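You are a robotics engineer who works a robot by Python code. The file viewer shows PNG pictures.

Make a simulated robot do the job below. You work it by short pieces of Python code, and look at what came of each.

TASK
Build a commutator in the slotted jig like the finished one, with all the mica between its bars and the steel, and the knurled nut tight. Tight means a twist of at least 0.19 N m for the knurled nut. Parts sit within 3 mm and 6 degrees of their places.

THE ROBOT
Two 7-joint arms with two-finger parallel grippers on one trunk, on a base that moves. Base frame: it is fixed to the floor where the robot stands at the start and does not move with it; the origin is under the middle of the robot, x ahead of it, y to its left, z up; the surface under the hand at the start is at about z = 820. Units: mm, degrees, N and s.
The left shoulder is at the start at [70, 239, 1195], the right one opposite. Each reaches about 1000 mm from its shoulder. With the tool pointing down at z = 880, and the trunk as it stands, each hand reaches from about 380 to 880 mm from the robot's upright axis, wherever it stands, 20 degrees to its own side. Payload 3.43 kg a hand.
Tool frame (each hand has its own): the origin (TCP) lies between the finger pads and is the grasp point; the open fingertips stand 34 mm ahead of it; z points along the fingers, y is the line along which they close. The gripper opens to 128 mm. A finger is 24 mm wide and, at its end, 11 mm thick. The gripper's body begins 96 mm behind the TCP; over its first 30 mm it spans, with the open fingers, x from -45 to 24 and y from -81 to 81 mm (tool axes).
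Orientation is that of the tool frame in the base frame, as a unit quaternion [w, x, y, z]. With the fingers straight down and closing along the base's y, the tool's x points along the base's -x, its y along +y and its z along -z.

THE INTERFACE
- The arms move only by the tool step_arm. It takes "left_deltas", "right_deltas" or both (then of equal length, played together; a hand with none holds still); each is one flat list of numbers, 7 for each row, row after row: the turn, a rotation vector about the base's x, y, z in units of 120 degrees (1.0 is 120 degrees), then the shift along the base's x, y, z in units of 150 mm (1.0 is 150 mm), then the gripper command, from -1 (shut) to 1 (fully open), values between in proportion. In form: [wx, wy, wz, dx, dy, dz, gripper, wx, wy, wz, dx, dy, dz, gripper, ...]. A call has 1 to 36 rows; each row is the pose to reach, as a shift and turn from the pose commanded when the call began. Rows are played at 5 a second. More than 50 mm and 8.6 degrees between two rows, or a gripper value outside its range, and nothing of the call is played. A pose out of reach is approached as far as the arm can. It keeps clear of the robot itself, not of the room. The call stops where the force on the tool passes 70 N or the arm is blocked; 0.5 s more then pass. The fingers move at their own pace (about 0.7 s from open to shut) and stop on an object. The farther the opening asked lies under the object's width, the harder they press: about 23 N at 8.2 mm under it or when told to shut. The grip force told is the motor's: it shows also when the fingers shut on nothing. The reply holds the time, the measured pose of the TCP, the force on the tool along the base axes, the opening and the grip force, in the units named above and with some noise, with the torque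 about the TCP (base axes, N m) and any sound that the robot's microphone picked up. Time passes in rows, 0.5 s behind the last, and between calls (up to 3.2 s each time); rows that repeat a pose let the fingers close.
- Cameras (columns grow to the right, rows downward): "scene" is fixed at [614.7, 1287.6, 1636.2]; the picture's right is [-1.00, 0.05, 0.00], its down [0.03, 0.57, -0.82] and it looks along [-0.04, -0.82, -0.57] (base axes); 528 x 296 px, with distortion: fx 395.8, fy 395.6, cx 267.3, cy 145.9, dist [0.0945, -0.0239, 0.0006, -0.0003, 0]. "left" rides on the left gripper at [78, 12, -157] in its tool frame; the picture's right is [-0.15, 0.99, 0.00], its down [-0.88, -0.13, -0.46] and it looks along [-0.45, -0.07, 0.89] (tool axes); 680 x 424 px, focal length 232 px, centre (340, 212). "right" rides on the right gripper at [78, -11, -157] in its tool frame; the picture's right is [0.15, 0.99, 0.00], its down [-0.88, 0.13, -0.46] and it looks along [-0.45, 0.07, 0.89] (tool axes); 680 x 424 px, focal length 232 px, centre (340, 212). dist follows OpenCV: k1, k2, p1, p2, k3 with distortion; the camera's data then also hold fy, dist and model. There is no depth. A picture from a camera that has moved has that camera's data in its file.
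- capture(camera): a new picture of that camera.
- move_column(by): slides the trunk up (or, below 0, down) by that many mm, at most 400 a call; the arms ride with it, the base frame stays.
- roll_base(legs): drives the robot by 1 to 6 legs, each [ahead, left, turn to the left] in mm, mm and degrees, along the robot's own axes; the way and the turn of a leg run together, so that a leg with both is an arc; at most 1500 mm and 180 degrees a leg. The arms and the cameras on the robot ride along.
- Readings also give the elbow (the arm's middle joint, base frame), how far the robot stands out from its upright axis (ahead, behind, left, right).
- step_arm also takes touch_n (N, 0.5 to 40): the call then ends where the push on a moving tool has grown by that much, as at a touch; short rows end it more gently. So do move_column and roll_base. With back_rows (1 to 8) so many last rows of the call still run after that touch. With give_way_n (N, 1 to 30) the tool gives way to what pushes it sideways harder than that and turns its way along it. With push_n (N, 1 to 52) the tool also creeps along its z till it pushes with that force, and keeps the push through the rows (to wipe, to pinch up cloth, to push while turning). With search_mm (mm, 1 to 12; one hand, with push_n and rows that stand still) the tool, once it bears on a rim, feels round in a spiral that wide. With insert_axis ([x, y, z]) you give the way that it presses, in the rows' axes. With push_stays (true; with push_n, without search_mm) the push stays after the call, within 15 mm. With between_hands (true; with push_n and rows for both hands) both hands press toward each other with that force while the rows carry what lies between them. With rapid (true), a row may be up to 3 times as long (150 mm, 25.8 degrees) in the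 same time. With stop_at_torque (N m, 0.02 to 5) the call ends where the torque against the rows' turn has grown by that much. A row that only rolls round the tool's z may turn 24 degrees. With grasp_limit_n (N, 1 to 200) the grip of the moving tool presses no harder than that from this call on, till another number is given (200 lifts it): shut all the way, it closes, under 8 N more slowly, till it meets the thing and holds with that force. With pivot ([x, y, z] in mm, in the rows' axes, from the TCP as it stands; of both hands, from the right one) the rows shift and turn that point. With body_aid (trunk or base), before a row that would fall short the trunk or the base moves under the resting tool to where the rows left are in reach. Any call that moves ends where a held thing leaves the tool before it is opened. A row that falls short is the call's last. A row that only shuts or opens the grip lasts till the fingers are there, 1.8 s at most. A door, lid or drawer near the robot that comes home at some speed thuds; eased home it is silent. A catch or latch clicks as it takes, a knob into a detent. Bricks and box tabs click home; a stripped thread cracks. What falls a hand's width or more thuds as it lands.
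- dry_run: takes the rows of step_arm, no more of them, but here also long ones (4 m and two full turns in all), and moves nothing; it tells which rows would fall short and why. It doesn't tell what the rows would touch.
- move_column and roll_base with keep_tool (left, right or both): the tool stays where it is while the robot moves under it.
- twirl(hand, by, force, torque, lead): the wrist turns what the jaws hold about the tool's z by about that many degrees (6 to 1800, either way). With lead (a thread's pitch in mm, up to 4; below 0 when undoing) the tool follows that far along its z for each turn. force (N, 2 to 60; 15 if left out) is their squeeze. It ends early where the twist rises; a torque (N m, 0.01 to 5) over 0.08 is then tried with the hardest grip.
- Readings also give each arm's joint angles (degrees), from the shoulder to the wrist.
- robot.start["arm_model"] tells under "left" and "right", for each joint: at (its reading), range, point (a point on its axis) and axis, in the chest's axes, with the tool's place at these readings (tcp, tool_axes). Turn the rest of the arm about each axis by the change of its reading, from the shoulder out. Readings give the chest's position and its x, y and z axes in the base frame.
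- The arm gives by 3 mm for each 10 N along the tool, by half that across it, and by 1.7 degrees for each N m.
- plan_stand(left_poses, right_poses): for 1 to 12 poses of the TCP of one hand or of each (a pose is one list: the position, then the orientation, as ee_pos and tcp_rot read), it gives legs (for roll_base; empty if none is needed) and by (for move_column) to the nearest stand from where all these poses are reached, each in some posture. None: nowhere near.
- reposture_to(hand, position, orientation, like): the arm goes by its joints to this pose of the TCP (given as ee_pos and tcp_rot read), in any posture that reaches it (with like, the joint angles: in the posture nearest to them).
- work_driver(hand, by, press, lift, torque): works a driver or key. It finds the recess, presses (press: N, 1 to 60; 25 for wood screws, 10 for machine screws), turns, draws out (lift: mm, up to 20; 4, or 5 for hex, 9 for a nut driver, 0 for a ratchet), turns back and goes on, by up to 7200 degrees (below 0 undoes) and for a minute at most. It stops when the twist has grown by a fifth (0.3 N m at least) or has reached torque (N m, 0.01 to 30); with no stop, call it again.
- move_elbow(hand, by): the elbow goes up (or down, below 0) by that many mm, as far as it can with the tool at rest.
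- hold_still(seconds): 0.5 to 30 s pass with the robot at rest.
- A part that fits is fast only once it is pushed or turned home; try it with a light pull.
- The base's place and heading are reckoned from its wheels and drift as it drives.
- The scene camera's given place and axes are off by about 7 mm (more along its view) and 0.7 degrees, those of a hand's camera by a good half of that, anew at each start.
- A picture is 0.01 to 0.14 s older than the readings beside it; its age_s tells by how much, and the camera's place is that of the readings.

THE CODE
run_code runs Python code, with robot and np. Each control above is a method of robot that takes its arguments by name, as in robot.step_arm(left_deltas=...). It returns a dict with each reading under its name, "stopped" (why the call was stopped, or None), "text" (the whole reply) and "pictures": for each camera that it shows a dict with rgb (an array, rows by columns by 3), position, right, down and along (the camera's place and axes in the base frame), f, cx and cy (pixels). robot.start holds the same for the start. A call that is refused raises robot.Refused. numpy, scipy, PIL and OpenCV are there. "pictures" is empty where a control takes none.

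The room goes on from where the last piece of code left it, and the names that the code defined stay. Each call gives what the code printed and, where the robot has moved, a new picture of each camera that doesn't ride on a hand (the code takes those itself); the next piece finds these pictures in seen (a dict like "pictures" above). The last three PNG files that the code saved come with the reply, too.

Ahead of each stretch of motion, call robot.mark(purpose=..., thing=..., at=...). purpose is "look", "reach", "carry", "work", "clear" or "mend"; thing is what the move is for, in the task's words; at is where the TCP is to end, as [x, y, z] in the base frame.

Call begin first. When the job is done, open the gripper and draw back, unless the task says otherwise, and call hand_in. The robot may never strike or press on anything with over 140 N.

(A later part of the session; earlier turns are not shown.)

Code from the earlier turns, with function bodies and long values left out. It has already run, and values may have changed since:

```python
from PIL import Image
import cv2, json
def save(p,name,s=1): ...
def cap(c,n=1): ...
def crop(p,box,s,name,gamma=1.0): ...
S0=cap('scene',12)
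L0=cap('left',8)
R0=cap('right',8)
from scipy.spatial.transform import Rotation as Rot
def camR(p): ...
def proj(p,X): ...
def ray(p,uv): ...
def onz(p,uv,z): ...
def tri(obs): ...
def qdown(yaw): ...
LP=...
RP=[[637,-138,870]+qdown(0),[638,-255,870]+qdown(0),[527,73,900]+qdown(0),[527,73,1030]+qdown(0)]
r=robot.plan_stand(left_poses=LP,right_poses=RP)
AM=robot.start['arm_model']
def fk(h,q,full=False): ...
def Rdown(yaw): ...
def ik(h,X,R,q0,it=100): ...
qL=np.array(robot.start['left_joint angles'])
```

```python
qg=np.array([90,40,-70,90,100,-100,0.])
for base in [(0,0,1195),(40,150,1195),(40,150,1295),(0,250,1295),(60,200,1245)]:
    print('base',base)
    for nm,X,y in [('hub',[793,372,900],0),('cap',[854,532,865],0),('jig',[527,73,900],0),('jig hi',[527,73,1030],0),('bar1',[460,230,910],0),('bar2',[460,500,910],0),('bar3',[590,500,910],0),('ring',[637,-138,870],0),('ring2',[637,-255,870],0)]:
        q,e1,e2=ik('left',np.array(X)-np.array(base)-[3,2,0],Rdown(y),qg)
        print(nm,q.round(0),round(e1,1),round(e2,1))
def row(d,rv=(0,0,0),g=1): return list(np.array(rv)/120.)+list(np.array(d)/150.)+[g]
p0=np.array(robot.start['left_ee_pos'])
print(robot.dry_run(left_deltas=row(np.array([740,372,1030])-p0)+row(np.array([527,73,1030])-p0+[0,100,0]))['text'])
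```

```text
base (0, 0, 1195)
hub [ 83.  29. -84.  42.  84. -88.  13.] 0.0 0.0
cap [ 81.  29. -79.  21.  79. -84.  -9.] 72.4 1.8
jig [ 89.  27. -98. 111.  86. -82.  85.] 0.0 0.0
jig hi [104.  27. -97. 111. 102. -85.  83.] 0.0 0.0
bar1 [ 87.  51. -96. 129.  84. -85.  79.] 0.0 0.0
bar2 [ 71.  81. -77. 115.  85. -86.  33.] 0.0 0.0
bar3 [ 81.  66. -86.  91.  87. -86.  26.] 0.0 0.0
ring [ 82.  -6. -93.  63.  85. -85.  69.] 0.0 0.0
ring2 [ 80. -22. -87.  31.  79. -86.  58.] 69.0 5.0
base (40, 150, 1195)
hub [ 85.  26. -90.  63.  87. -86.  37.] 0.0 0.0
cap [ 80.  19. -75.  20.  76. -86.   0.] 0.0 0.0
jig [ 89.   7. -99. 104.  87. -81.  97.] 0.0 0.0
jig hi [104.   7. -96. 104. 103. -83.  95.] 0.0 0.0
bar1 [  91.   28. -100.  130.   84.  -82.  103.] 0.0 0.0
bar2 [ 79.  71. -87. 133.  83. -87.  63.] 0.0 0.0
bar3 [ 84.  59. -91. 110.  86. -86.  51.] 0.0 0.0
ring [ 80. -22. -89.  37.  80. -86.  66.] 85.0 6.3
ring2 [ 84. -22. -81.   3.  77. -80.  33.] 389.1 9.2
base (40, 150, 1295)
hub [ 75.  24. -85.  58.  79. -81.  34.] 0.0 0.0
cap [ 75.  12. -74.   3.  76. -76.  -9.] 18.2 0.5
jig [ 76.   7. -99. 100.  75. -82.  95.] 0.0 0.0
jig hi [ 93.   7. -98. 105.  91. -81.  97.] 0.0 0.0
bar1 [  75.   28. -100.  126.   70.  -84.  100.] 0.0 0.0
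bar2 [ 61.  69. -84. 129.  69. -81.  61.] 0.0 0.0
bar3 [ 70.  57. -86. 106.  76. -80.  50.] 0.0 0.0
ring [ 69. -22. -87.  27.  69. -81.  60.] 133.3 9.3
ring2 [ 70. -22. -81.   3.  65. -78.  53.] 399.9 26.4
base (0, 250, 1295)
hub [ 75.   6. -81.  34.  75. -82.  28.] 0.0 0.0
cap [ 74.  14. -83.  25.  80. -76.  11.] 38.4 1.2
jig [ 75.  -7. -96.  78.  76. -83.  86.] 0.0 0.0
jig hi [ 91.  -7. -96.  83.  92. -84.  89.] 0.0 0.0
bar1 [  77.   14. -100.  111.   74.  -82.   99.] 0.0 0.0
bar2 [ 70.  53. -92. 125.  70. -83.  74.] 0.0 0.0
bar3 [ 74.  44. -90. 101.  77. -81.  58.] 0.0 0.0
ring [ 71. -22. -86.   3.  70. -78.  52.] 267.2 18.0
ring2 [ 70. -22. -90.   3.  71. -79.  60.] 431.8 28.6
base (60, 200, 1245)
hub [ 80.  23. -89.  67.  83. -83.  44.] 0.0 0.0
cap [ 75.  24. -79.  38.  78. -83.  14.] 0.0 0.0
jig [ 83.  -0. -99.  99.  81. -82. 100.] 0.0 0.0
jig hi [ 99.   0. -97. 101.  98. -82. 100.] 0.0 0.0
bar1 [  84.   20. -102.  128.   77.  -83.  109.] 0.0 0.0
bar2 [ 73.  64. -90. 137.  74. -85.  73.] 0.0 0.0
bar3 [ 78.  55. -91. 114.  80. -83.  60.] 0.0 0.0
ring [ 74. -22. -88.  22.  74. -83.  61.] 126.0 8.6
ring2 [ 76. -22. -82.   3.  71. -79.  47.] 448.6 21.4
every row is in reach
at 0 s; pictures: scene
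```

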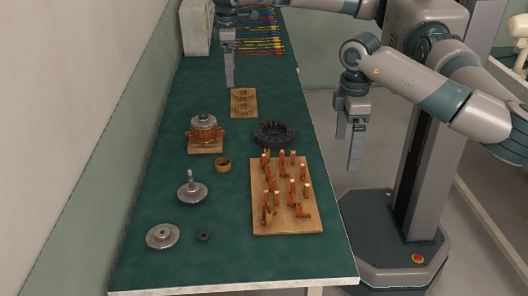

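```python
from PIL import ImageDraw
def q2R(q): return Rot.from_quat([q[1],q[2],q[3],q[0]]).as_matrix()
def overlay(p,box,s,name,polys=(),pts=(),gamma=.8,grid=False):
    im=crop(p,box,s,None,gamma);d=ImageDraw.Draw(im)
    f=lambda uv:[((u-box[0]+.5)*s,(v-box[1]+.5)*s) for u,v in uv]
    for P_,c in polys: d.line(f(proj(p,P_)),fill=c,width=1)
    for P_,c in pts:
        for x,y in f(proj(p,P_)): d.ellipse([x-2,y-2,x+2,y+2],outline=c)
    if name: im.save(name)
    return im
r=robot.capture(camera='left');print(r.keys(), r['text'])
for h,p,nm in [('left',L0,'a.png'),('right',R0,'b.png')]:
    X=np.array(robot.start[h+'_ee_pos']);R=q2R(robot.start[h+'_tcp_rot'])
    print(R.T@(p['position']-X),camR(p)@R)
    polys=[]
    for sg in (-1,1):
        w=sg*64
        polys.append((np.array([[12,w,-60],[12,w,34],[-12,w,34],[-12,w,-60]])@R.T+X,'red'))
        polys.append((np.array([[12,w,34],[12,w+sg*11,34],[12,w+sg*11,0]])@R.T+X,'yellow'))
    overlay(p,(200,150,480,270),5,nm,polys)
```

```text
dict_keys(['stopped', 'text', 'taken', 'pictures']) taken
[  77.54   11.86 -157.42] [[-0.14  0.99  0.  ]
 [-0.88 -0.13 -0.46]
 [-0.45 -0.07  0.89]]
[  78.82  -12.01 -154.66] [[ 0.15  0.99 -0.  ]
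 [-0.88  0.13 -0.46]
 [-0.45  0.07  0.89]]
at 0 s; pictures: a.png, b.png
```

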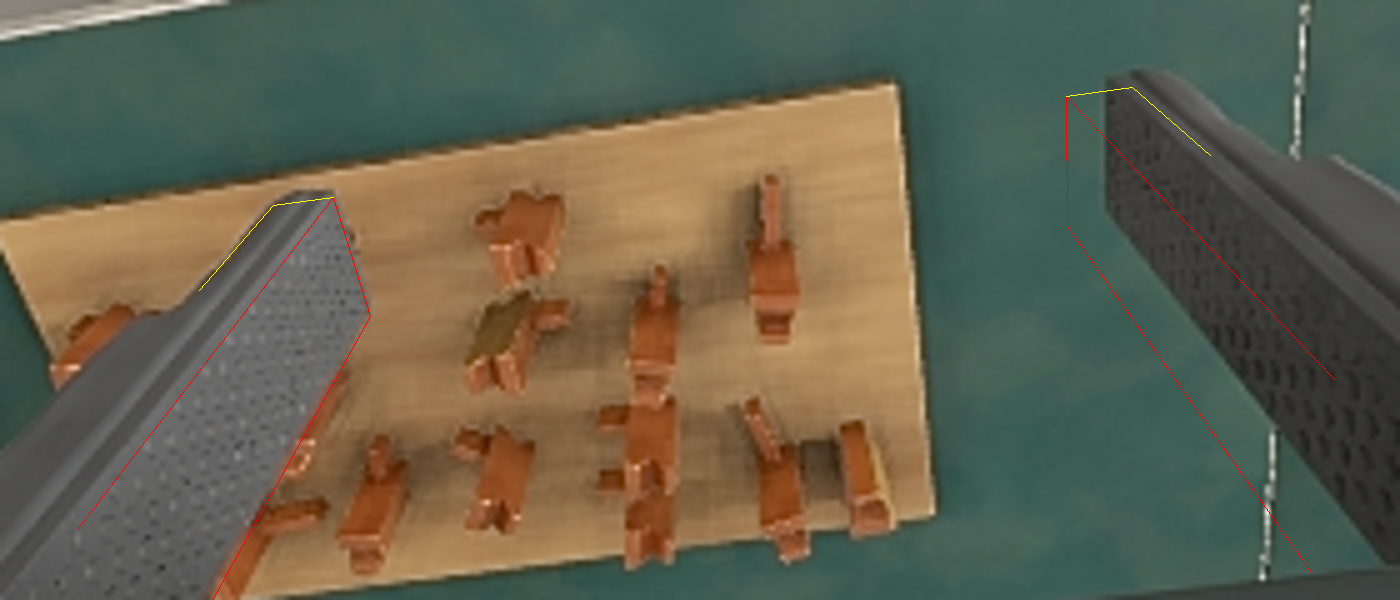

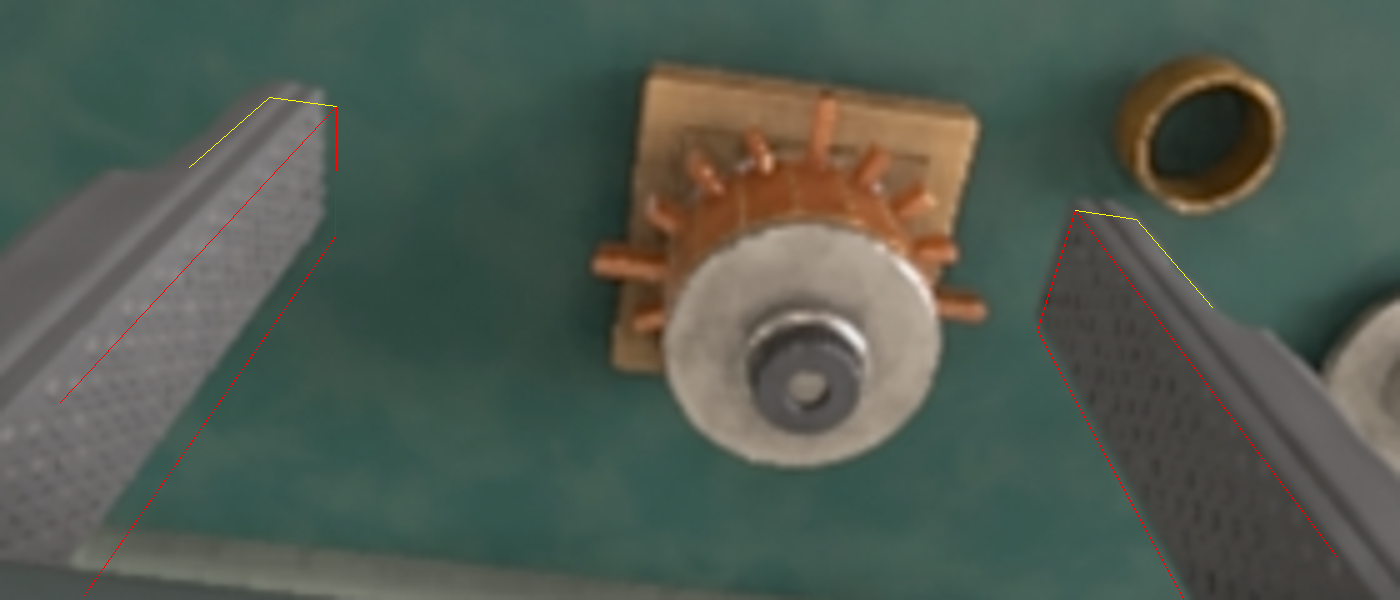

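```python
ps=[robot.capture(camera='left')['pictures']['left'] for i in range(4)]
for p in ps: print(p['position'],p['along']*1000,p['right']*1000)
robot.mark(purpose='reach',thing='steel hub',at=[793,372,930])
r=robot.roll_base(legs=[[60,170,0]])
print(r['text'])
LAST=r
L1=cap('left',6);R1=cap('right',6);S1=cap('scene',6)
save(L1,'l.png',2);save(R1,'r.png',2)
```

```text
[ 297.8  506.6 1234.9] [ 450.5  -67.5 -890.2] [145.7 989.3  -1.2]
[ 297.8  506.6 1234.9] [ 450.5  -67.5 -890.2] [145.7 989.3  -1.2]
[ 297.8  506.6 1234.9] [ 450.5  -67.5 -890.2] [145.7 989.3  -1.2]
[ 297.8  506.6 1234.9] [ 450.5  -67.5 -890.2] [145.7 989.3  -1.2]
time: 2.0
left_ee_pos: [433.8, 668.3, 1075.2]
left_tcp_rot: [-0.001, -0.001, 1.0, -0.002]
left_force: [-0.1, 0.5, -0.3]
left_torque: [0.01, 0.03, 0.0]
left_width: 127.7
left_finger_force: 0.1
left_joint angles: [0.5, 90.4, 21.2, 126.5, 103.6, -106.9, 38.7]
left_elbow: [159.7, 839.9, 1209.8]
right_ee_pos: [733.3, 227.3, 1089.4]
right_tcp_rot: [-0.002, 0.0, 1.0, -0.002]
right_force: [-0.5, 0.1, 0.5]
right_torque: [-0.04, 0.01, 0.01]
right_width: 127.9
right_finger_force: 0.1
right_joint angles: [98.5, 2.7, -82.4, 65.3, -85.6, 100.8, -116.3]
right_elbow: [552.9, -56.0, 1262.5]
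trunk travel left (down, up): [-675.0, 265.0]
robot x, y, heading: [61.3, 168.1, -0.1]
stands out: [727.0, 299.0, 745.0, 303.0]
chest position: [64.1, 174.4, 1193.3]
chest axes: [[1.0, 0.0003, -0.004], [-0.0004, 1.0, -0.0035], [0.004, 0.0035, 1.0]]
at 2 s; pictures: scene, l.png, r.png
```

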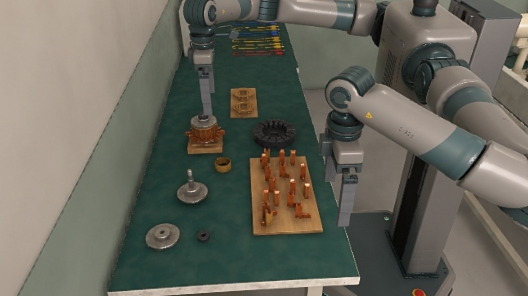

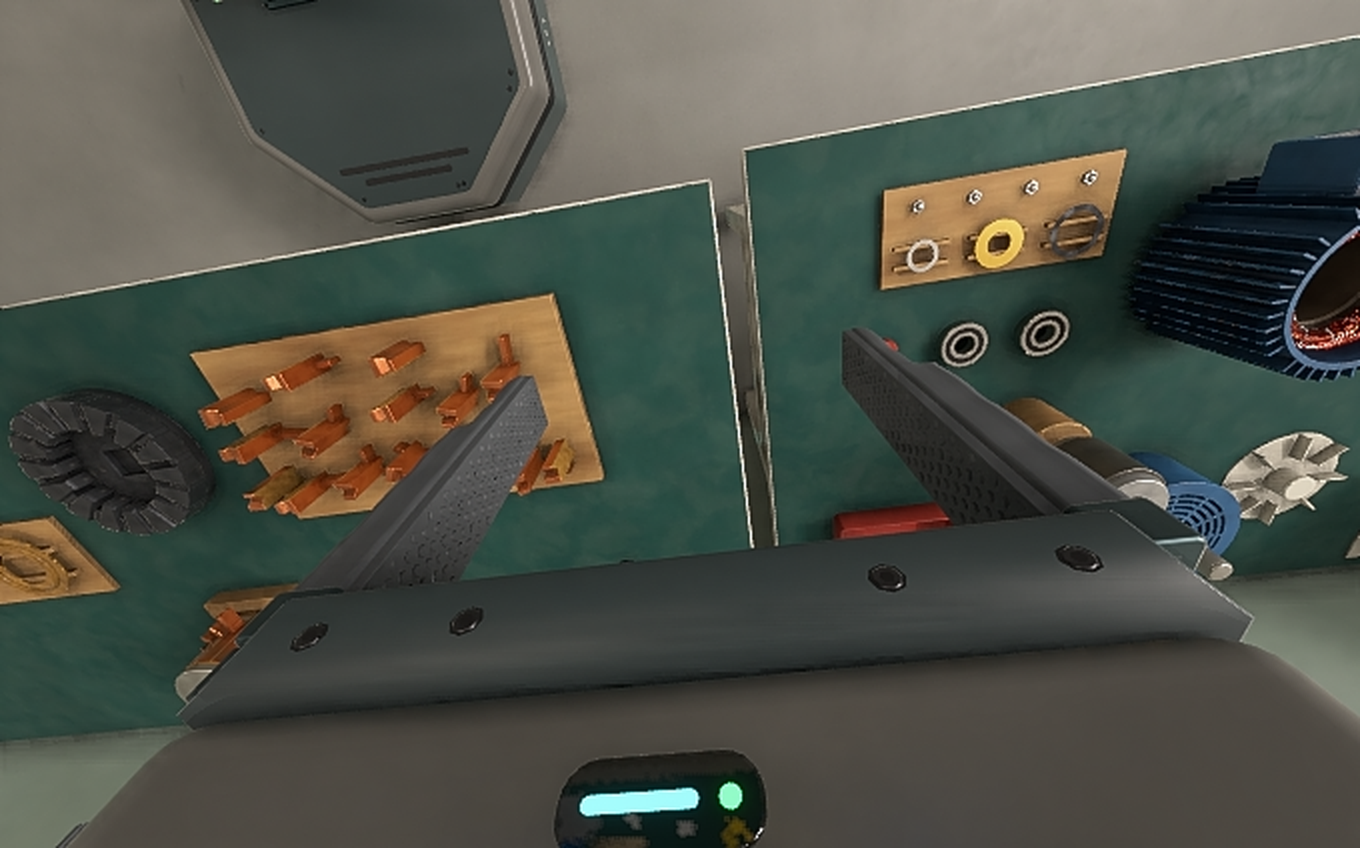

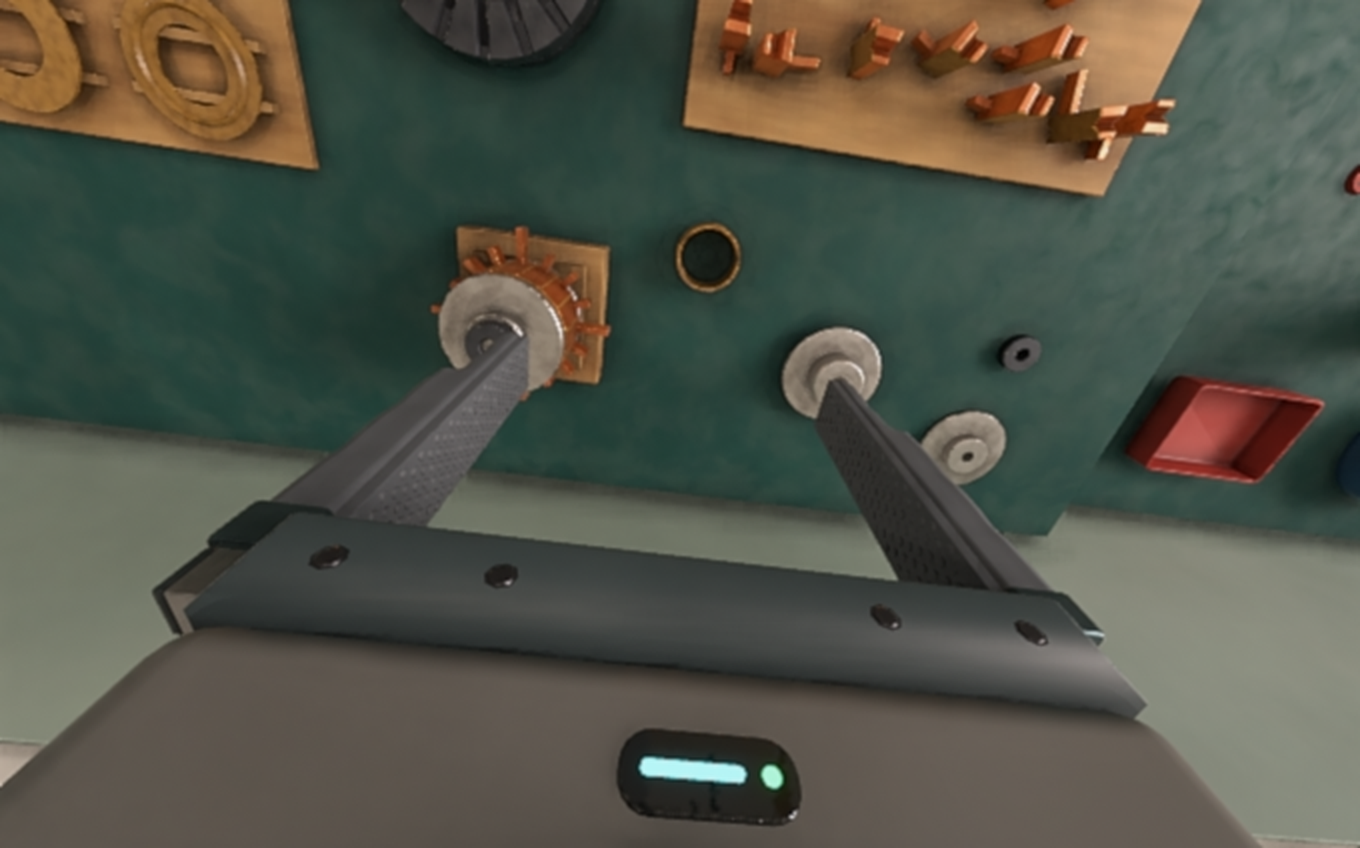

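```python
import pickle
from scipy.spatial.transform import Slerp
CMD={h:[np.array(LAST[h+'_ee_pos'],float),Rdown(0),1.0] for h in ('left','right')}
LOG=[]
def G(w): return float(np.clip(w/64.-1,-1,1))
def yawof(R): return np.degrees(np.arctan2(-R[0,1],R[1,1]))
def ang(Ra,Rb): return np.degrees(Rot.from_matrix(Rb@Ra.T).magnitude())
def mkpath(h,wps,v=42.,w=7.8,n=None,blend=25.,ease=True):
    """wps: list of (pos,R or None,grip or None). returns list of (pos,R,g)"""
    P_=[CMD[h][0]];Rs=[CMD[h][1]];Gs=[CMD[h][2]]
    for wp in wps:
        P_.append(np.array(wp[0],float));Rs.append(Rs[-1] if len(wp)<2 or wp[1] is None else wp[1]);Gs.append(Gs[-1] if len(wp)<3 or wp[2] is None else wp[2])
    c=[max(np.linalg.norm(P_[i+1]-P_[i])/(wps[i][3] if len(wps[i])>3 else v),ang(Rs[i],Rs[i+1])/w,1e-3) for i in range(len(wps))]
    T=np.r_[0,np.cumsum(c)]
    ramp=1.5 if ease else 0
    N=n or max(1,int(np.ceil(T[-1]+ramp)))
    t=np.arange(1,N+1)/N
    if ease and N>2:
        a=min(ramp/N,.5);vm=1/(1-a)
        s=np.where(t<a,vm*t*t/(2*a),np.where(t>1-a,1-vm*(1-t)**2/(2*a),vm*(t-a/2)))
    else: s=t
    s=np.clip(s*T[-1],0,T[-1])
    sl=Slerp(T,Rot.from_matrix(np.array(Rs)))
    out=[]
    for x in s:
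        out.append((np.array([np.interp(x,T,[p[k] for p in P_]) for k in range(3)]),sl(x).as_matrix(),float(np.interp(x,T,Gs))))
    return out
def torows(h,path):
    p0,R0_,_=CMD[h];rows=[];prev=np.zeros(3)
    for p,R,g in path:
        rv=Rot.from_matrix(R@R0_.T).as_rotvec();th=np.linalg.norm(rv)
        if th>1e-6:
            alt=rv*(th-2*np.pi)/th
            if np.linalg.norm(alt-prev)<np.linalg.norm(rv-prev): rv=alt
        prev=rv
        rows+=row(p-p0,np.degrees(rv),g)
    return [float(x) for x in rows]
def brief(r,hs=('left',)):
    for h in hs:
        R=q2R(r[h+'_tcp_rot'])
        print(h,'t',r['time'],'pos',r[h+'_ee_pos'],'err',np.array(r[h+'_ee_pos'])-CMD[h][0],'yaw %.1f'%yawof(R),'rerr',np.degrees(Rot.from_matrix(R@CMD[h][1].T).as_rotvec()),'F',r[h+'_force'],'T',r[h+'_torque'],'w',r[h+'_width'],'gf',r[h+'_finger_force'],'q',r[h+'_joint angles'])
    if r['stopped']: print('STOPPED',r['stopped'])
    for l in r['text'].split('\n'):
        if not any(l.startswith(k) for k in ('time','left_','right_','trunk travel','robot x','stands out','chest')): print('  >',l)
def play(paths,quiet=False,**kw):
    global LAST
    a={h+'_deltas':torows(h,p) for h,p in paths.items()}
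    r=robot.step_arm(**a,**kw);LAST=r
    for h,p in paths.items():
        CMD[h]=[p[-1][0].copy(),p[-1][1].copy(),p[-1][2]]
    LOG.append((dict((h,(CMD[h][0].copy(),CMD[h][1].copy())) for h in CMD),{k:v for k,v in r.items() if k!='pictures'}))
    if not quiet: brief(r,list(paths))
    if r['stopped'] or 'push_n' in kw or 'give_way_n' in kw:
        for h in paths: CMD[h][0]=np.array(r[h+'_ee_pos'],float)
    return r
def go(left=None,right=None,v=42.,w=7.8,ease=True,hold=0,**kw):
    W={h:x for h,x in (('left',left),('right',right)) if x is not None}
    N=max(len(mkpath(h,x,v,w,ease=ease)) for h,x in W.items())
    paths={h:mkpath(h,x,v,w,n=N,ease=ease) for h,x in W.items()}
    for h in paths: paths[h]+= [paths[h][-1]]*hold
    return play(paths,**kw)
V={}
def view(h,name,n=6):
    p=cap(h,n);p['hand']=h;p['X']=np.array(LAST[h+'_ee_pos']);p['R']=q2R(LAST[h+'_tcp_rot']);p['w']=LAST[h+'_width'];p['cmd']=(CMD[h][0].copy(),CMD[h][1].copy());V[name]=p;return p
view('left','L1');view('right','R1')
robot.mark(purpose='reach',thing='steel hub',at=[793,372,930])
r=go(left=[([590,530,1030],None,G(90))],right=[([615,40,1035],None,G(120))])
view('left','L2');view('right','R2')
save(V['L2'],'l.png',2);save(V['R2'],'r.png',2)
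```

```text
left t 4.9 pos [586.4, 527.4, 1034.5] err [-3.6 -2.6  4.5] yaw 0.1 rerr [-0.23  0.11  0.11] F [-0.8, 0.0, 0.5] T [-0.02, 0.0, 0.02] w 89.7 gf 0.1 q [-40.0, 130.7, 32.6, 114.5, 113.5, -65.3, 44.2]
right t 4.9 pos [613.3, 38.3, 1036.4] err [-1.7 -1.7  1.4] yaw 0.0 rerr [-0.34  0.11  0.  ] F [-0.4, 0.0, 0.1] T [0.03, 0.03, 0.02] w 120.0 gf 0.0 q [93.1, 33.4, -81.1, 110.0, -84.1, 99.3, -102.6]
  > left joints allow a turn about the tool's z of: [220.0, -140.0]
  > right joints allow a turn about the tool's z of: [280.0, -70.0]
at 5 s; pictures: scene, l.png, r.png
```

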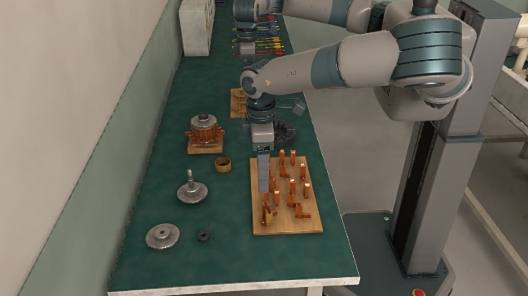

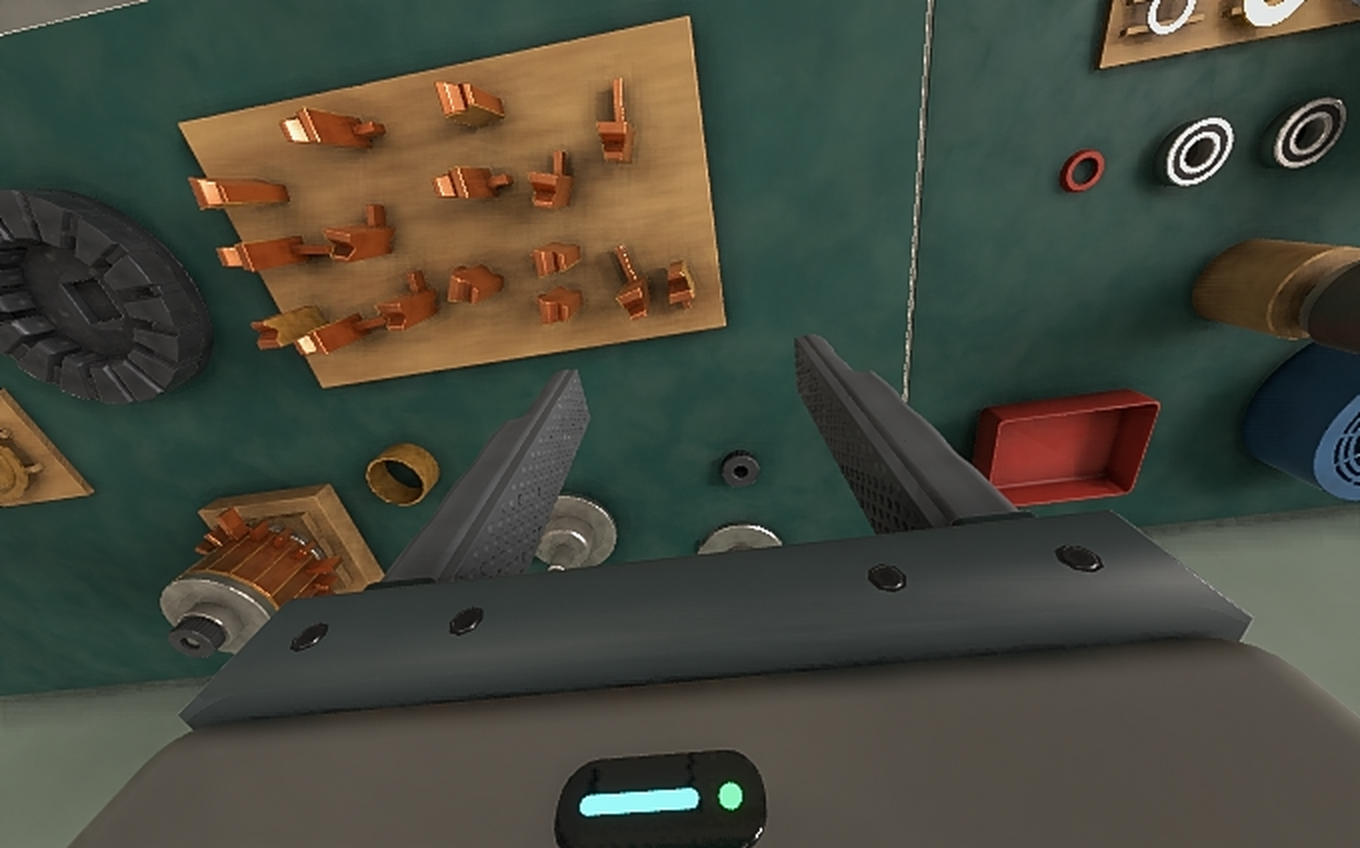

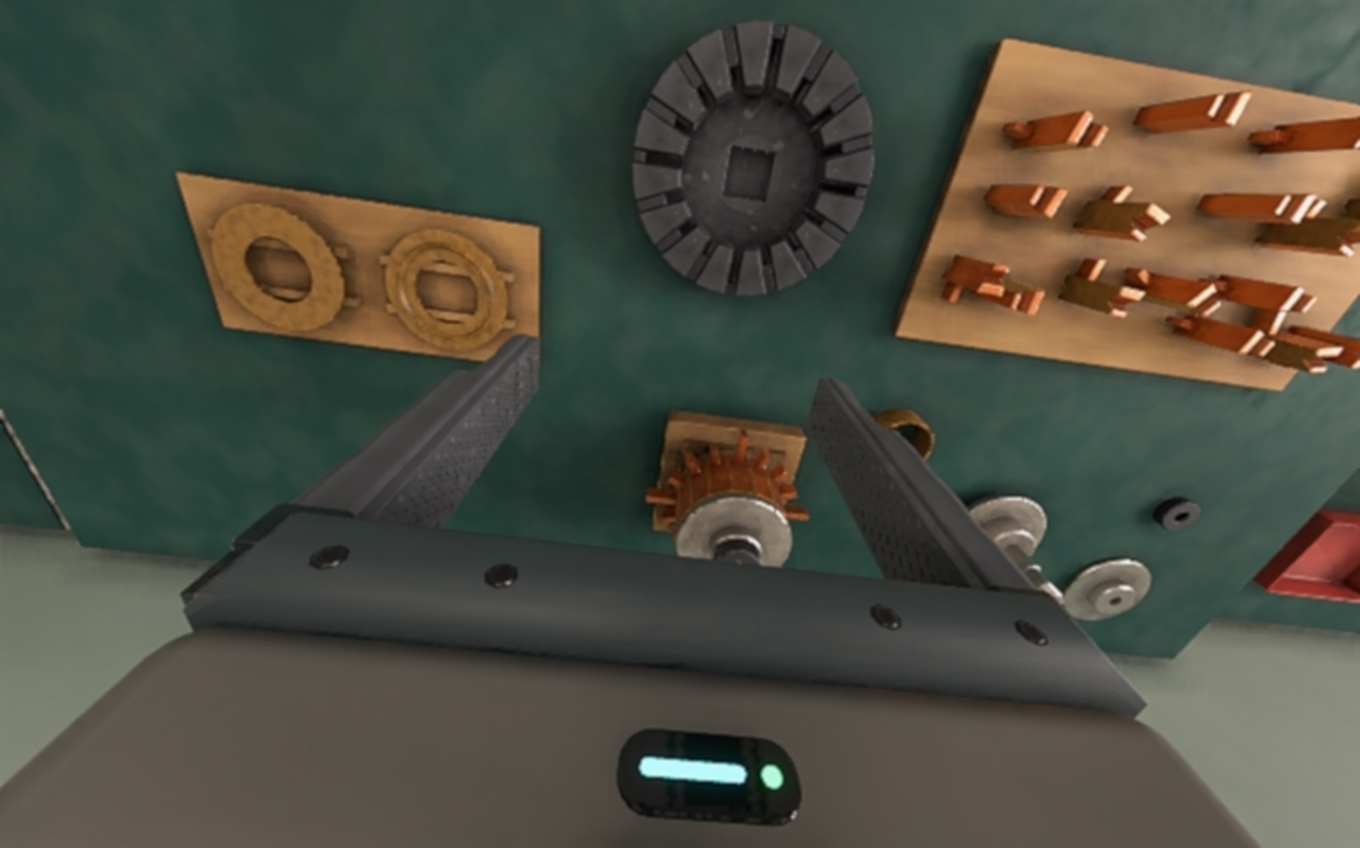

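```python
def dry(h,wps):
    path=[(np.array(w[0],float),w[1] if len(w)>1 and w[1] is not None else CMD[h][1],1.) for w in wps]
    print(robot.dry_run(**{h+'_deltas':torows(h,path)})['text'])
dry('left',[([780,378,1010],)])
dry('left',[([780,378,1010],),([793,372,930],),([793,372,1020],),([527,73,1020],),([527,73,930],)])
qa=np.array(LAST['left_joint angles']);ch=np.array(LAST['chest position']);print(ch,LAST['left_elbow'])
qb,e1,e2=ik('left',np.array([770,378,1020])-ch,Rdown(0),qg);print(qb,e1,e2)
for s in np.linspace(0,1,9):
    x,R,p,a=fk('left',qa+(qb-qa)*s,True);print((x+ch).round(0),R[:,2],(p[3]+ch).round(0))
```

```text
left hand would fall short: row 1 (row 1: joint 1, 2 at its end (1 is at the shoulder); short by 56.0 mm and 0.0 degrees; another posture of the arm reaches the last pose; with body_aid the robot looks for a place from which the rows are in reach)
left hand would fall short: row 1, 2, 3, 4, 5 (row 1: joint 1, 2 at its end (1 is at the shoulder); short by 56.0 mm and 0.0 degrees; the last pose is in reach with the trunk moved by 50.0 mm; with body_aid the robot looks for a place from which the rows are in reach)
[  65.2  172.  1195. ] [336.7, 721.1, 1400.2]
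[ 98.37  30.46 -95.84  76.84  97.61 -90.16  46.02] 9.471258528233157e-06 1.5285834661065487e-06
[ 585.  526. 1041.] [ 0. -0. -1.] [ 339.  722. 1404.]
[ 569.  657. 1064.] [ 0.09 -0.03 -1.  ] [ 240.  782. 1379.]
[ 539.  735. 1035.] [ 0.14 -0.13 -0.98] [ 174.  821. 1309.]
[532. 747. 972.] [ 0.16 -0.28 -0.95] [ 159.  837. 1218.]
[563. 699. 912.] [ 0.12 -0.42 -0.9 ] [ 198.  829. 1135.]
[618. 611. 883.] [ 0.03 -0.5  -0.87] [ 279.  797. 1088.]
[677. 512. 895.] [-0.06 -0.46 -0.89] [ 377.  746. 1093.]
[727. 429. 941.] [-0.09 -0.29 -0.95] [ 463.  678. 1152.]
[ 770.  378. 1020.] [ 0. -0. -1.] [ 513.  598. 1251.]
at 5 s; pictures: scene
```

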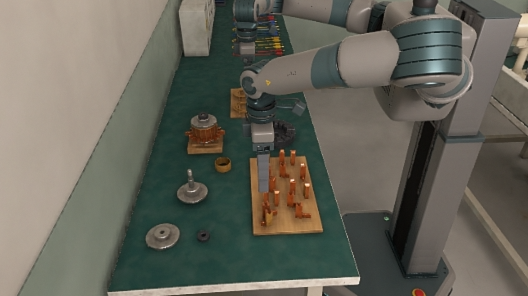

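```python
tgt=np.array([775,375,1030.])
qb,e1,e2=ik('left',tgt-ch,Rdown(0),qg);print(qb)
robot.mark(purpose='reach',thing='steel hub',at=[793,372,930])
try:
    r=robot.reposture_to(hand='left',position=list(tgt),orientation=qdown(0),like=[float(x) for x in qb]);LAST=r
    CMD['left'][0]=tgt.copy();brief(r,['left','right'])
    view('left','L3');save(V['L3'],'l.png',2)
except robot.Refused as e: print('refused',e)
```

```text
[ 99.22  29.51 -95.96  75.14  98.34 -90.76  45.27]
left t 12.1 pos [775.3, 375.1, 1030.3] err [0.3 0.1 0.3] yaw -0.1 rerr [ 0.11  0.   -0.11] F [-1.0, -0.9, -0.5] T [0.02, 0.03, -0.01] w 89.7 gf 0.1 q [97.8, 29.9, -92.5, 76.2, 96.0, -93.0, 46.2]
right t 12.1 pos [613.3, 36.6, 1037.3] err [-1.7 -3.4  2.3] yaw 0.0 rerr [-0.34  0.11  0.  ] F [-0.9, -0.2, -0.3] T [-0.01, 0.04, -0.02] w 120.0 gf 0.0 q [93.2, 33.5, -81.5, 110.3, -84.1, 98.9, -102.5]
at 12 s; pictures: scene, l.png
```

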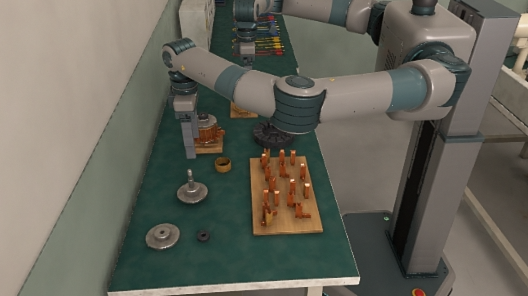

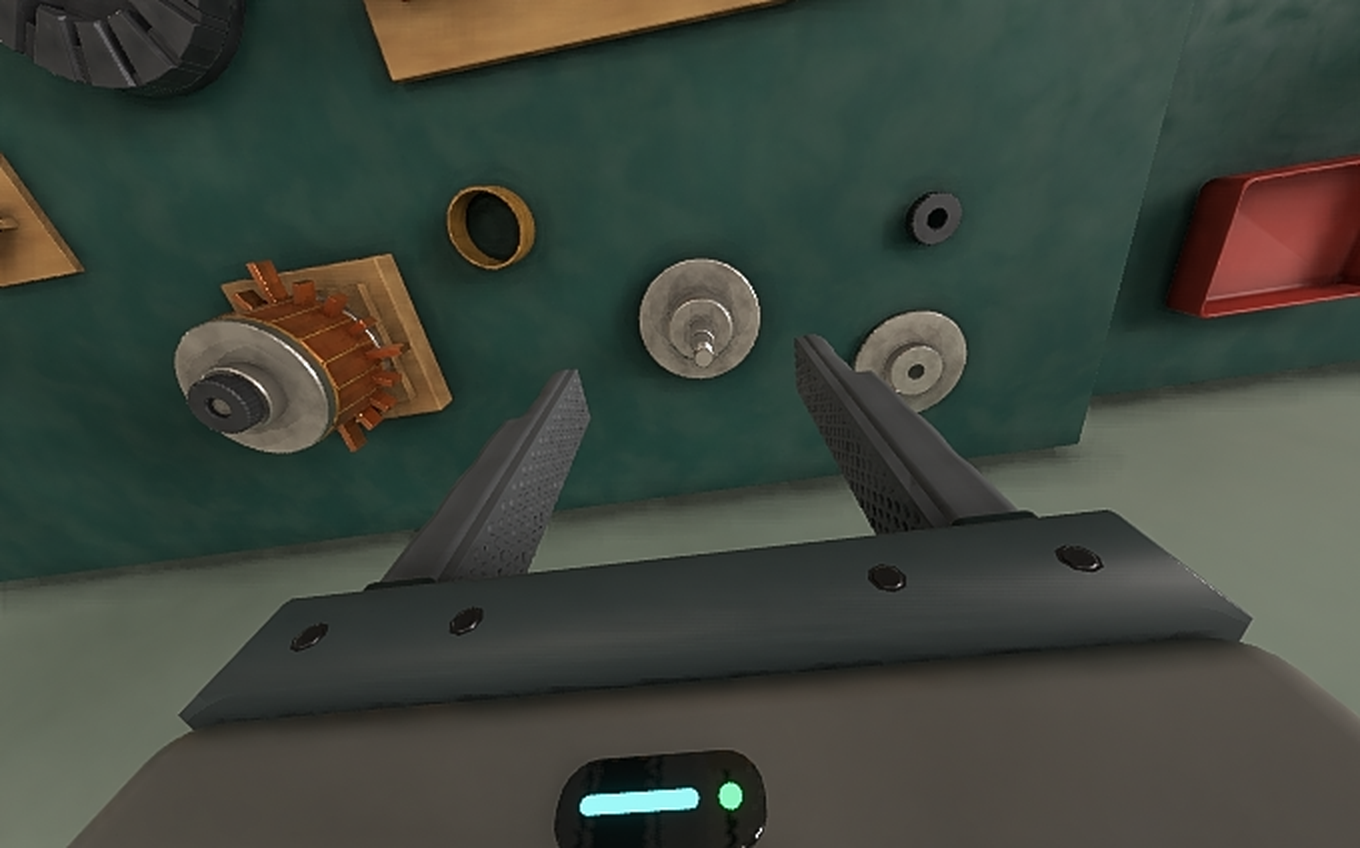

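```python
L3=V['L3']
a=crop(L3,(310,120,390,200),9,None,.9);b=crop(L3,(80,120,230,235),6.26,None,.8)
im=Image.new('RGB',(a.width+b.width,720));im.paste(a,(0,0));im.paste(b,(a.width,0));im.save('a.png')
def tile(ims,name,cols=None):
    cols=cols or len(ims);w=max(i.width for i in ims);h=max(i.height for i in ims)
    im=Image.new('RGB',(w*cols,h*((len(ims)+cols-1)//cols)))
    for k,i in enumerate(ims): im.paste(i,((k%cols)*w,(k//cols)*h))
    im.save(name)
tile([crop(V['L1'],(245,180,285,220),10,None,.6),crop(V['L1'],(410,158,450,198),10,None,.6),crop(L3,(265,178,305,218),10,None,.6),crop(L3,(385,160,425,200),10,None,.6),
      crop(V['R1'],(240,160,280,200),10,None,.6),crop(R0,(400,182,440,222),10,None,.6),crop(V['R2'],(240,160,280,200),10,None,.6),crop(V['R2'],(395,182,435,222),10,None,.6)],'b.png',4)
def ortho(p,x0,x1,y0,y1,z,res=1.0,interp=cv2.INTER_CUBIC):
    xs=np.arange(x0,x1,res);ys=np.arange(y0,y1,res)
    YY,XX=np.meshgrid(ys,xs)
    X=np.c_[XX.ravel(),YY.ravel(),np.full(XX.size,z)]
    uv=proj(p,X);dep=(X-p['position'])@p['along'];uv[dep<10]=-100
    m=uv.reshape(XX.shape+(2,)).astype(np.float32)
    return cv2.remap(p['rgb'],m[...,0],m[...,1],interp)
os_=[ortho(V[k],360,980,-100,690,820,1.5) for k in ('L1','L2','L3','R1','R2')]
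def hp(a):
    g=a.astype(np.float32)[...,1];return np.clip(128+12*(cv2.GaussianBlur(g,(0,0),1.5)-cv2.GaussianBlur(g,(0,0),10)),0,255).astype(np.uint8)
tile([Image.fromarray(hp(o)) for o in os_],'c.png',3)
```

```text
at 12 s; pictures: a.png, b.png, c.png
```

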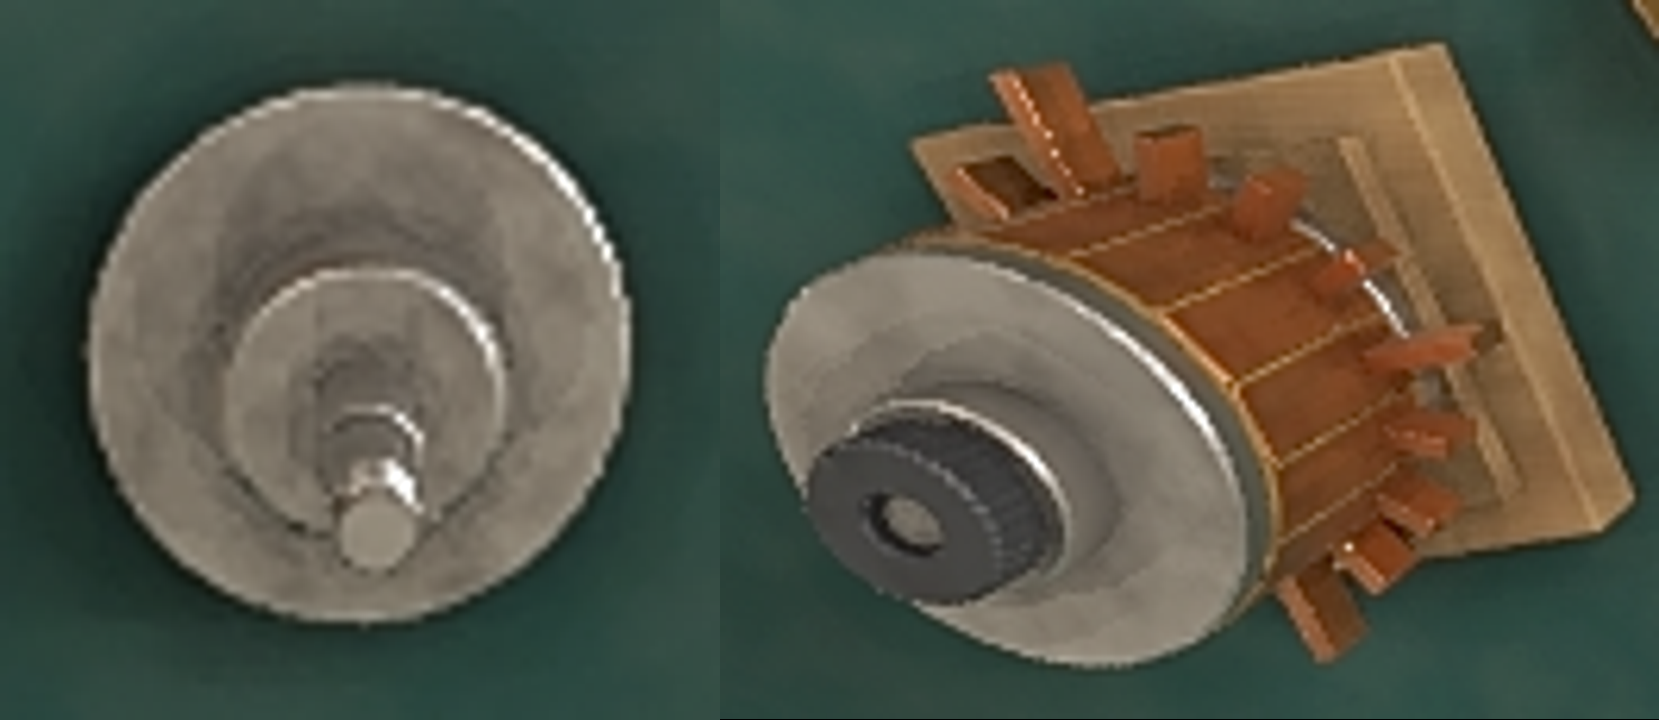

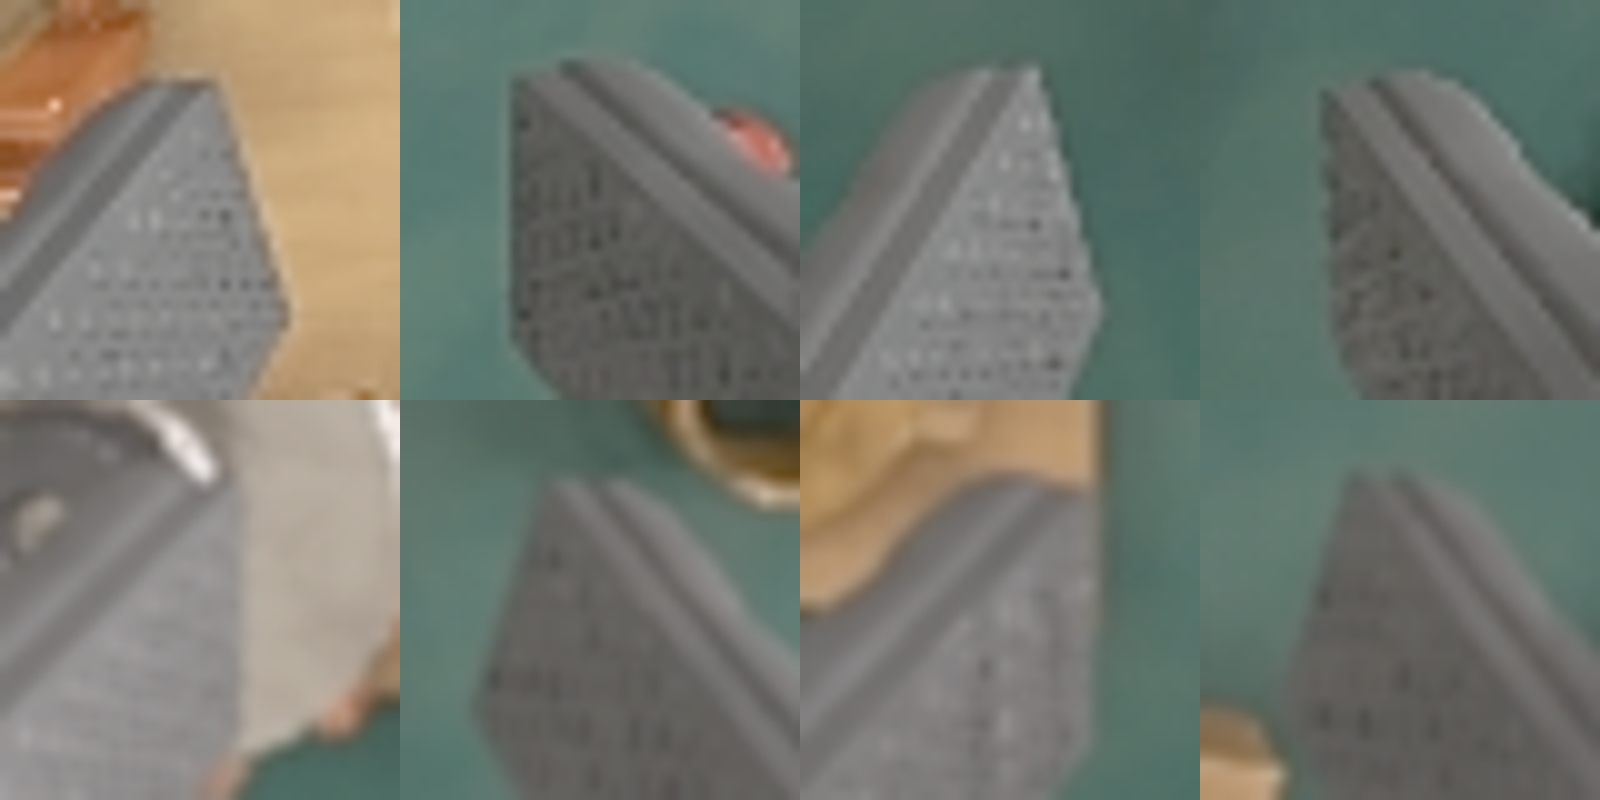

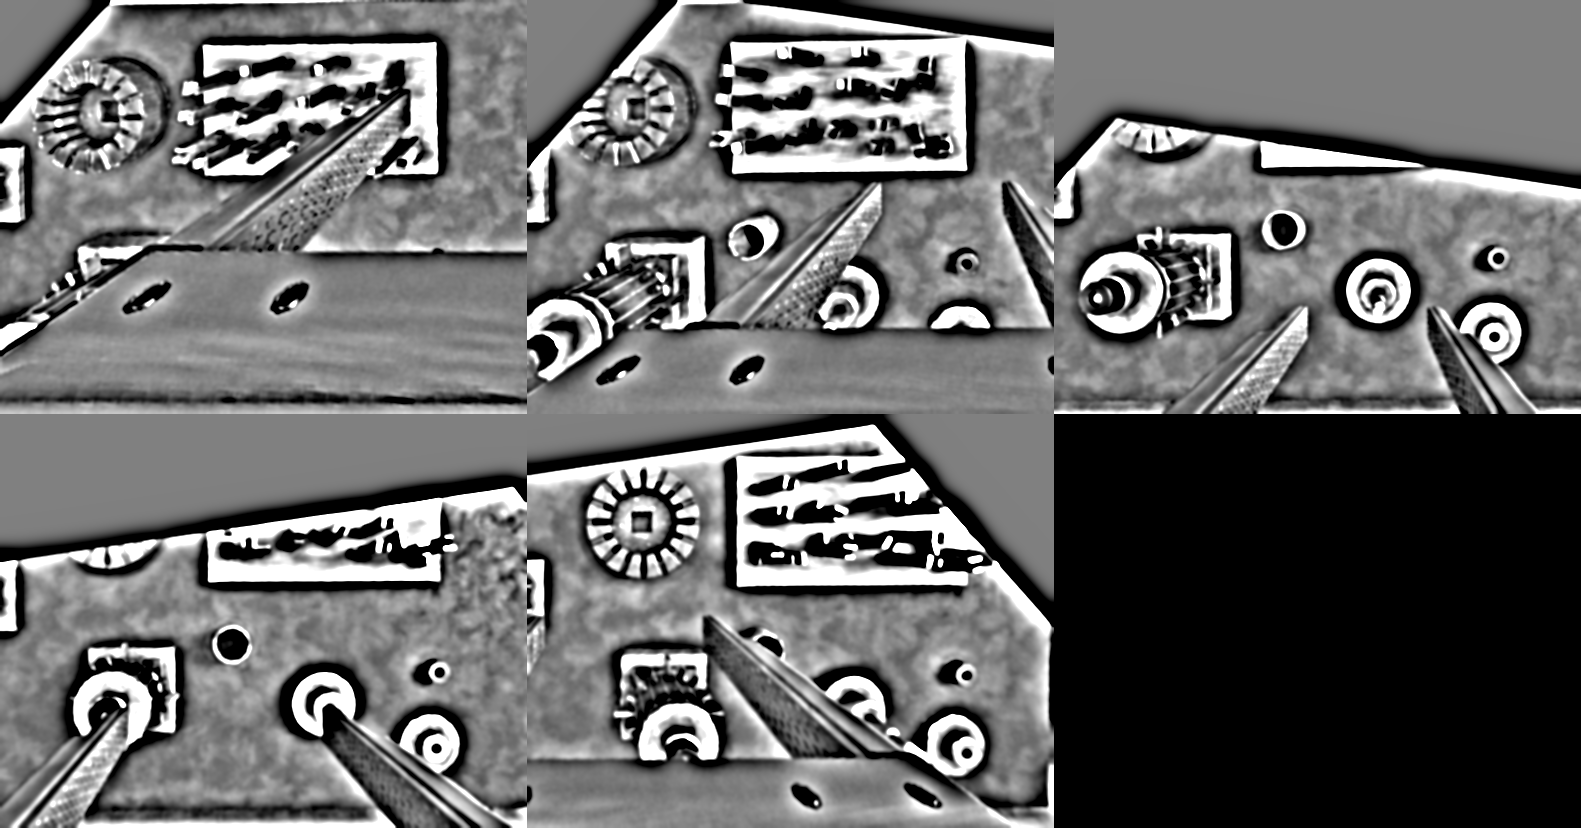

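```python
def nomR(h):
    s=1 if h=='left' else -1
    al=np.array([-.4505,-.0675*s,.8902]);ri=np.array([-.148*s,.989,0]);al/=np.linalg.norm(al);ri-=al*(ri@al);ri/=np.linalg.norm(ri)
    return np.array([ri,np.cross(al,ri),al])
NOM={'left':(np.array([78,12,-157.]),nomR('left')),'right':(np.array([78,-11.5,-156.]),nomR('right'))}
for k,p in V.items(): print(k,p['R'].T@(p['position']-p['X']),np.degrees(Rot.from_matrix((camR(p)@p['R'])@NOM[p['hand']][1].T).as_rotvec()))
```

```text
L1 [  76.1     8.82 -158.88] [-0.05 -0.13  0.02]
R1 [  77.63  -10.53 -156.45] [-0.08  0.05 -0.08]
L2 [  74.79   10.82 -156.89] [-0.07 -0.01  0.13]
R2 [  76.51  -11.94 -155.88] [-0.01  0.09 -0.09]
L3 [  76.62    9.66 -157.28] [0.02 0.01 0.02]
at 12 s; pictures: none, as the robot has not moved
```

```python
for h in ('left','right'):
    for i in range(4):
        r=robot.capture(camera=h);p=r['pictures'][h]
        Rt=camR(p).T@NOM[h][1]
        print(h,p['position'],p['along']*1000,p['age_s'],'tcp',p['position']-Rt@NOM[h][0])
print(V['L3']['position'],V['L3']['along']*1000,V['L3']['X'])
print(r['text'],r.keys())
```

```text
left [ 698.7  384.6 1187.6] [ 450.7  -66.9 -890.2] 0.076 tcp [ 776.73  372.71 1030.61]
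left [ 698.7  384.6 1187.6] [ 450.7  -66.9 -890.2] 0.076 tcp [ 776.73  372.71 1030.61]
left [ 698.7  384.6 1187.6] [ 450.7  -66.9 -890.2] 0.076 tcp [ 776.73  372.71 1030.61]
left [ 698.7  384.6 1187.6] [ 450.7  -66.9 -890.2] 0.076 tcp [ 776.73  372.71 1030.61]
right [ 536.1   26.  1193.3] [ 448.7   61.1 -891.6] 0.088 tcp [ 613.78   36.39 1037.06]
right [ 536.1   26.  1193.3] [ 448.7   61.1 -891.6] 0.088 tcp [ 613.78   36.39 1037.06]
right [ 536.1   26.  1193.3] [ 448.7   61.1 -891.6] 0.088 tcp [ 613.78   36.39 1037.06]
right [ 536.1   26.  1193.3] [ 448.7   61.1 -891.6] 0.088 tcp [ 613.78   36.39 1037.06]
[ 698.7  384.6 1187.6] [ 450.7  -66.9 -890.2] [ 775.3  375.1 1030.3]
taken dict_keys(['stopped', 'text', 'taken', 'pictures'])
at 12 s; pictures: none, as the robot has not moved
```

```python
def camtcp(p,h):
    Rt=camR(p).T@NOM[h][1];return p['position']-Rt@NOM[h][0],Rt
for i in range(4):
    r=robot.hold_still(seconds=0.5);LAST=r
    pl=robot.capture(camera='left')['pictures']['left'];pr=robot.capture(camera='right')['pictures']['right']
    print(r['time'],r['left_ee_pos'],r['left_tcp_rot'],camtcp(pl,'left')[0],pl['along']*1000,r['right_ee_pos'],camtcp(pr,'right')[0],r['chest position'],r['left_force'])
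```

```text
12.6 [775.3, 375.1, 1030.4] [0.0, 0.002, 1.0, 0.001] [ 776.72  372.76 1030.71] [ 450.6  -67.2 -890.2] [613.3, 36.7, 1037.4] [ 613.77   36.49 1037.16] [64.9, 170.4, 1196.9] [-0.3, -0.3, -0.4]
13.1 [775.3, 375.2, 1030.4] [0.0, 0.001, 1.0, 0.001] [ 776.72  372.84 1030.71] [ 450.6  -67.3 -890.2] [613.3, 36.7, 1037.5] [ 613.88   36.49 1037.16] [64.9, 170.4, 1196.9] [-0.6, 0.3, 0.4]
13.6 [775.3, 375.3, 1030.3] [0.0, 0.001, 1.0, 0.001] [ 776.7   372.94 1030.6 ] [ 450.5  -67.3 -890.2] [613.3, 36.7, 1037.5] [ 613.89   36.49 1037.17] [64.9, 170.4, 1196.9] [0.0, 0.2, 0.6]
14.1 [775.3, 375.3, 1030.3] [0.0, 0.001, 1.0, 0.001] [ 776.71  372.94 1030.6 ] [ 450.6  -67.3 -890.2] [613.3, 36.7, 1037.5] [ 613.78   36.49 1037.16] [64.9, 170.4, 1196.9] [-0.5, 1.1, 0.3]
at 14 s; pictures: scene
```

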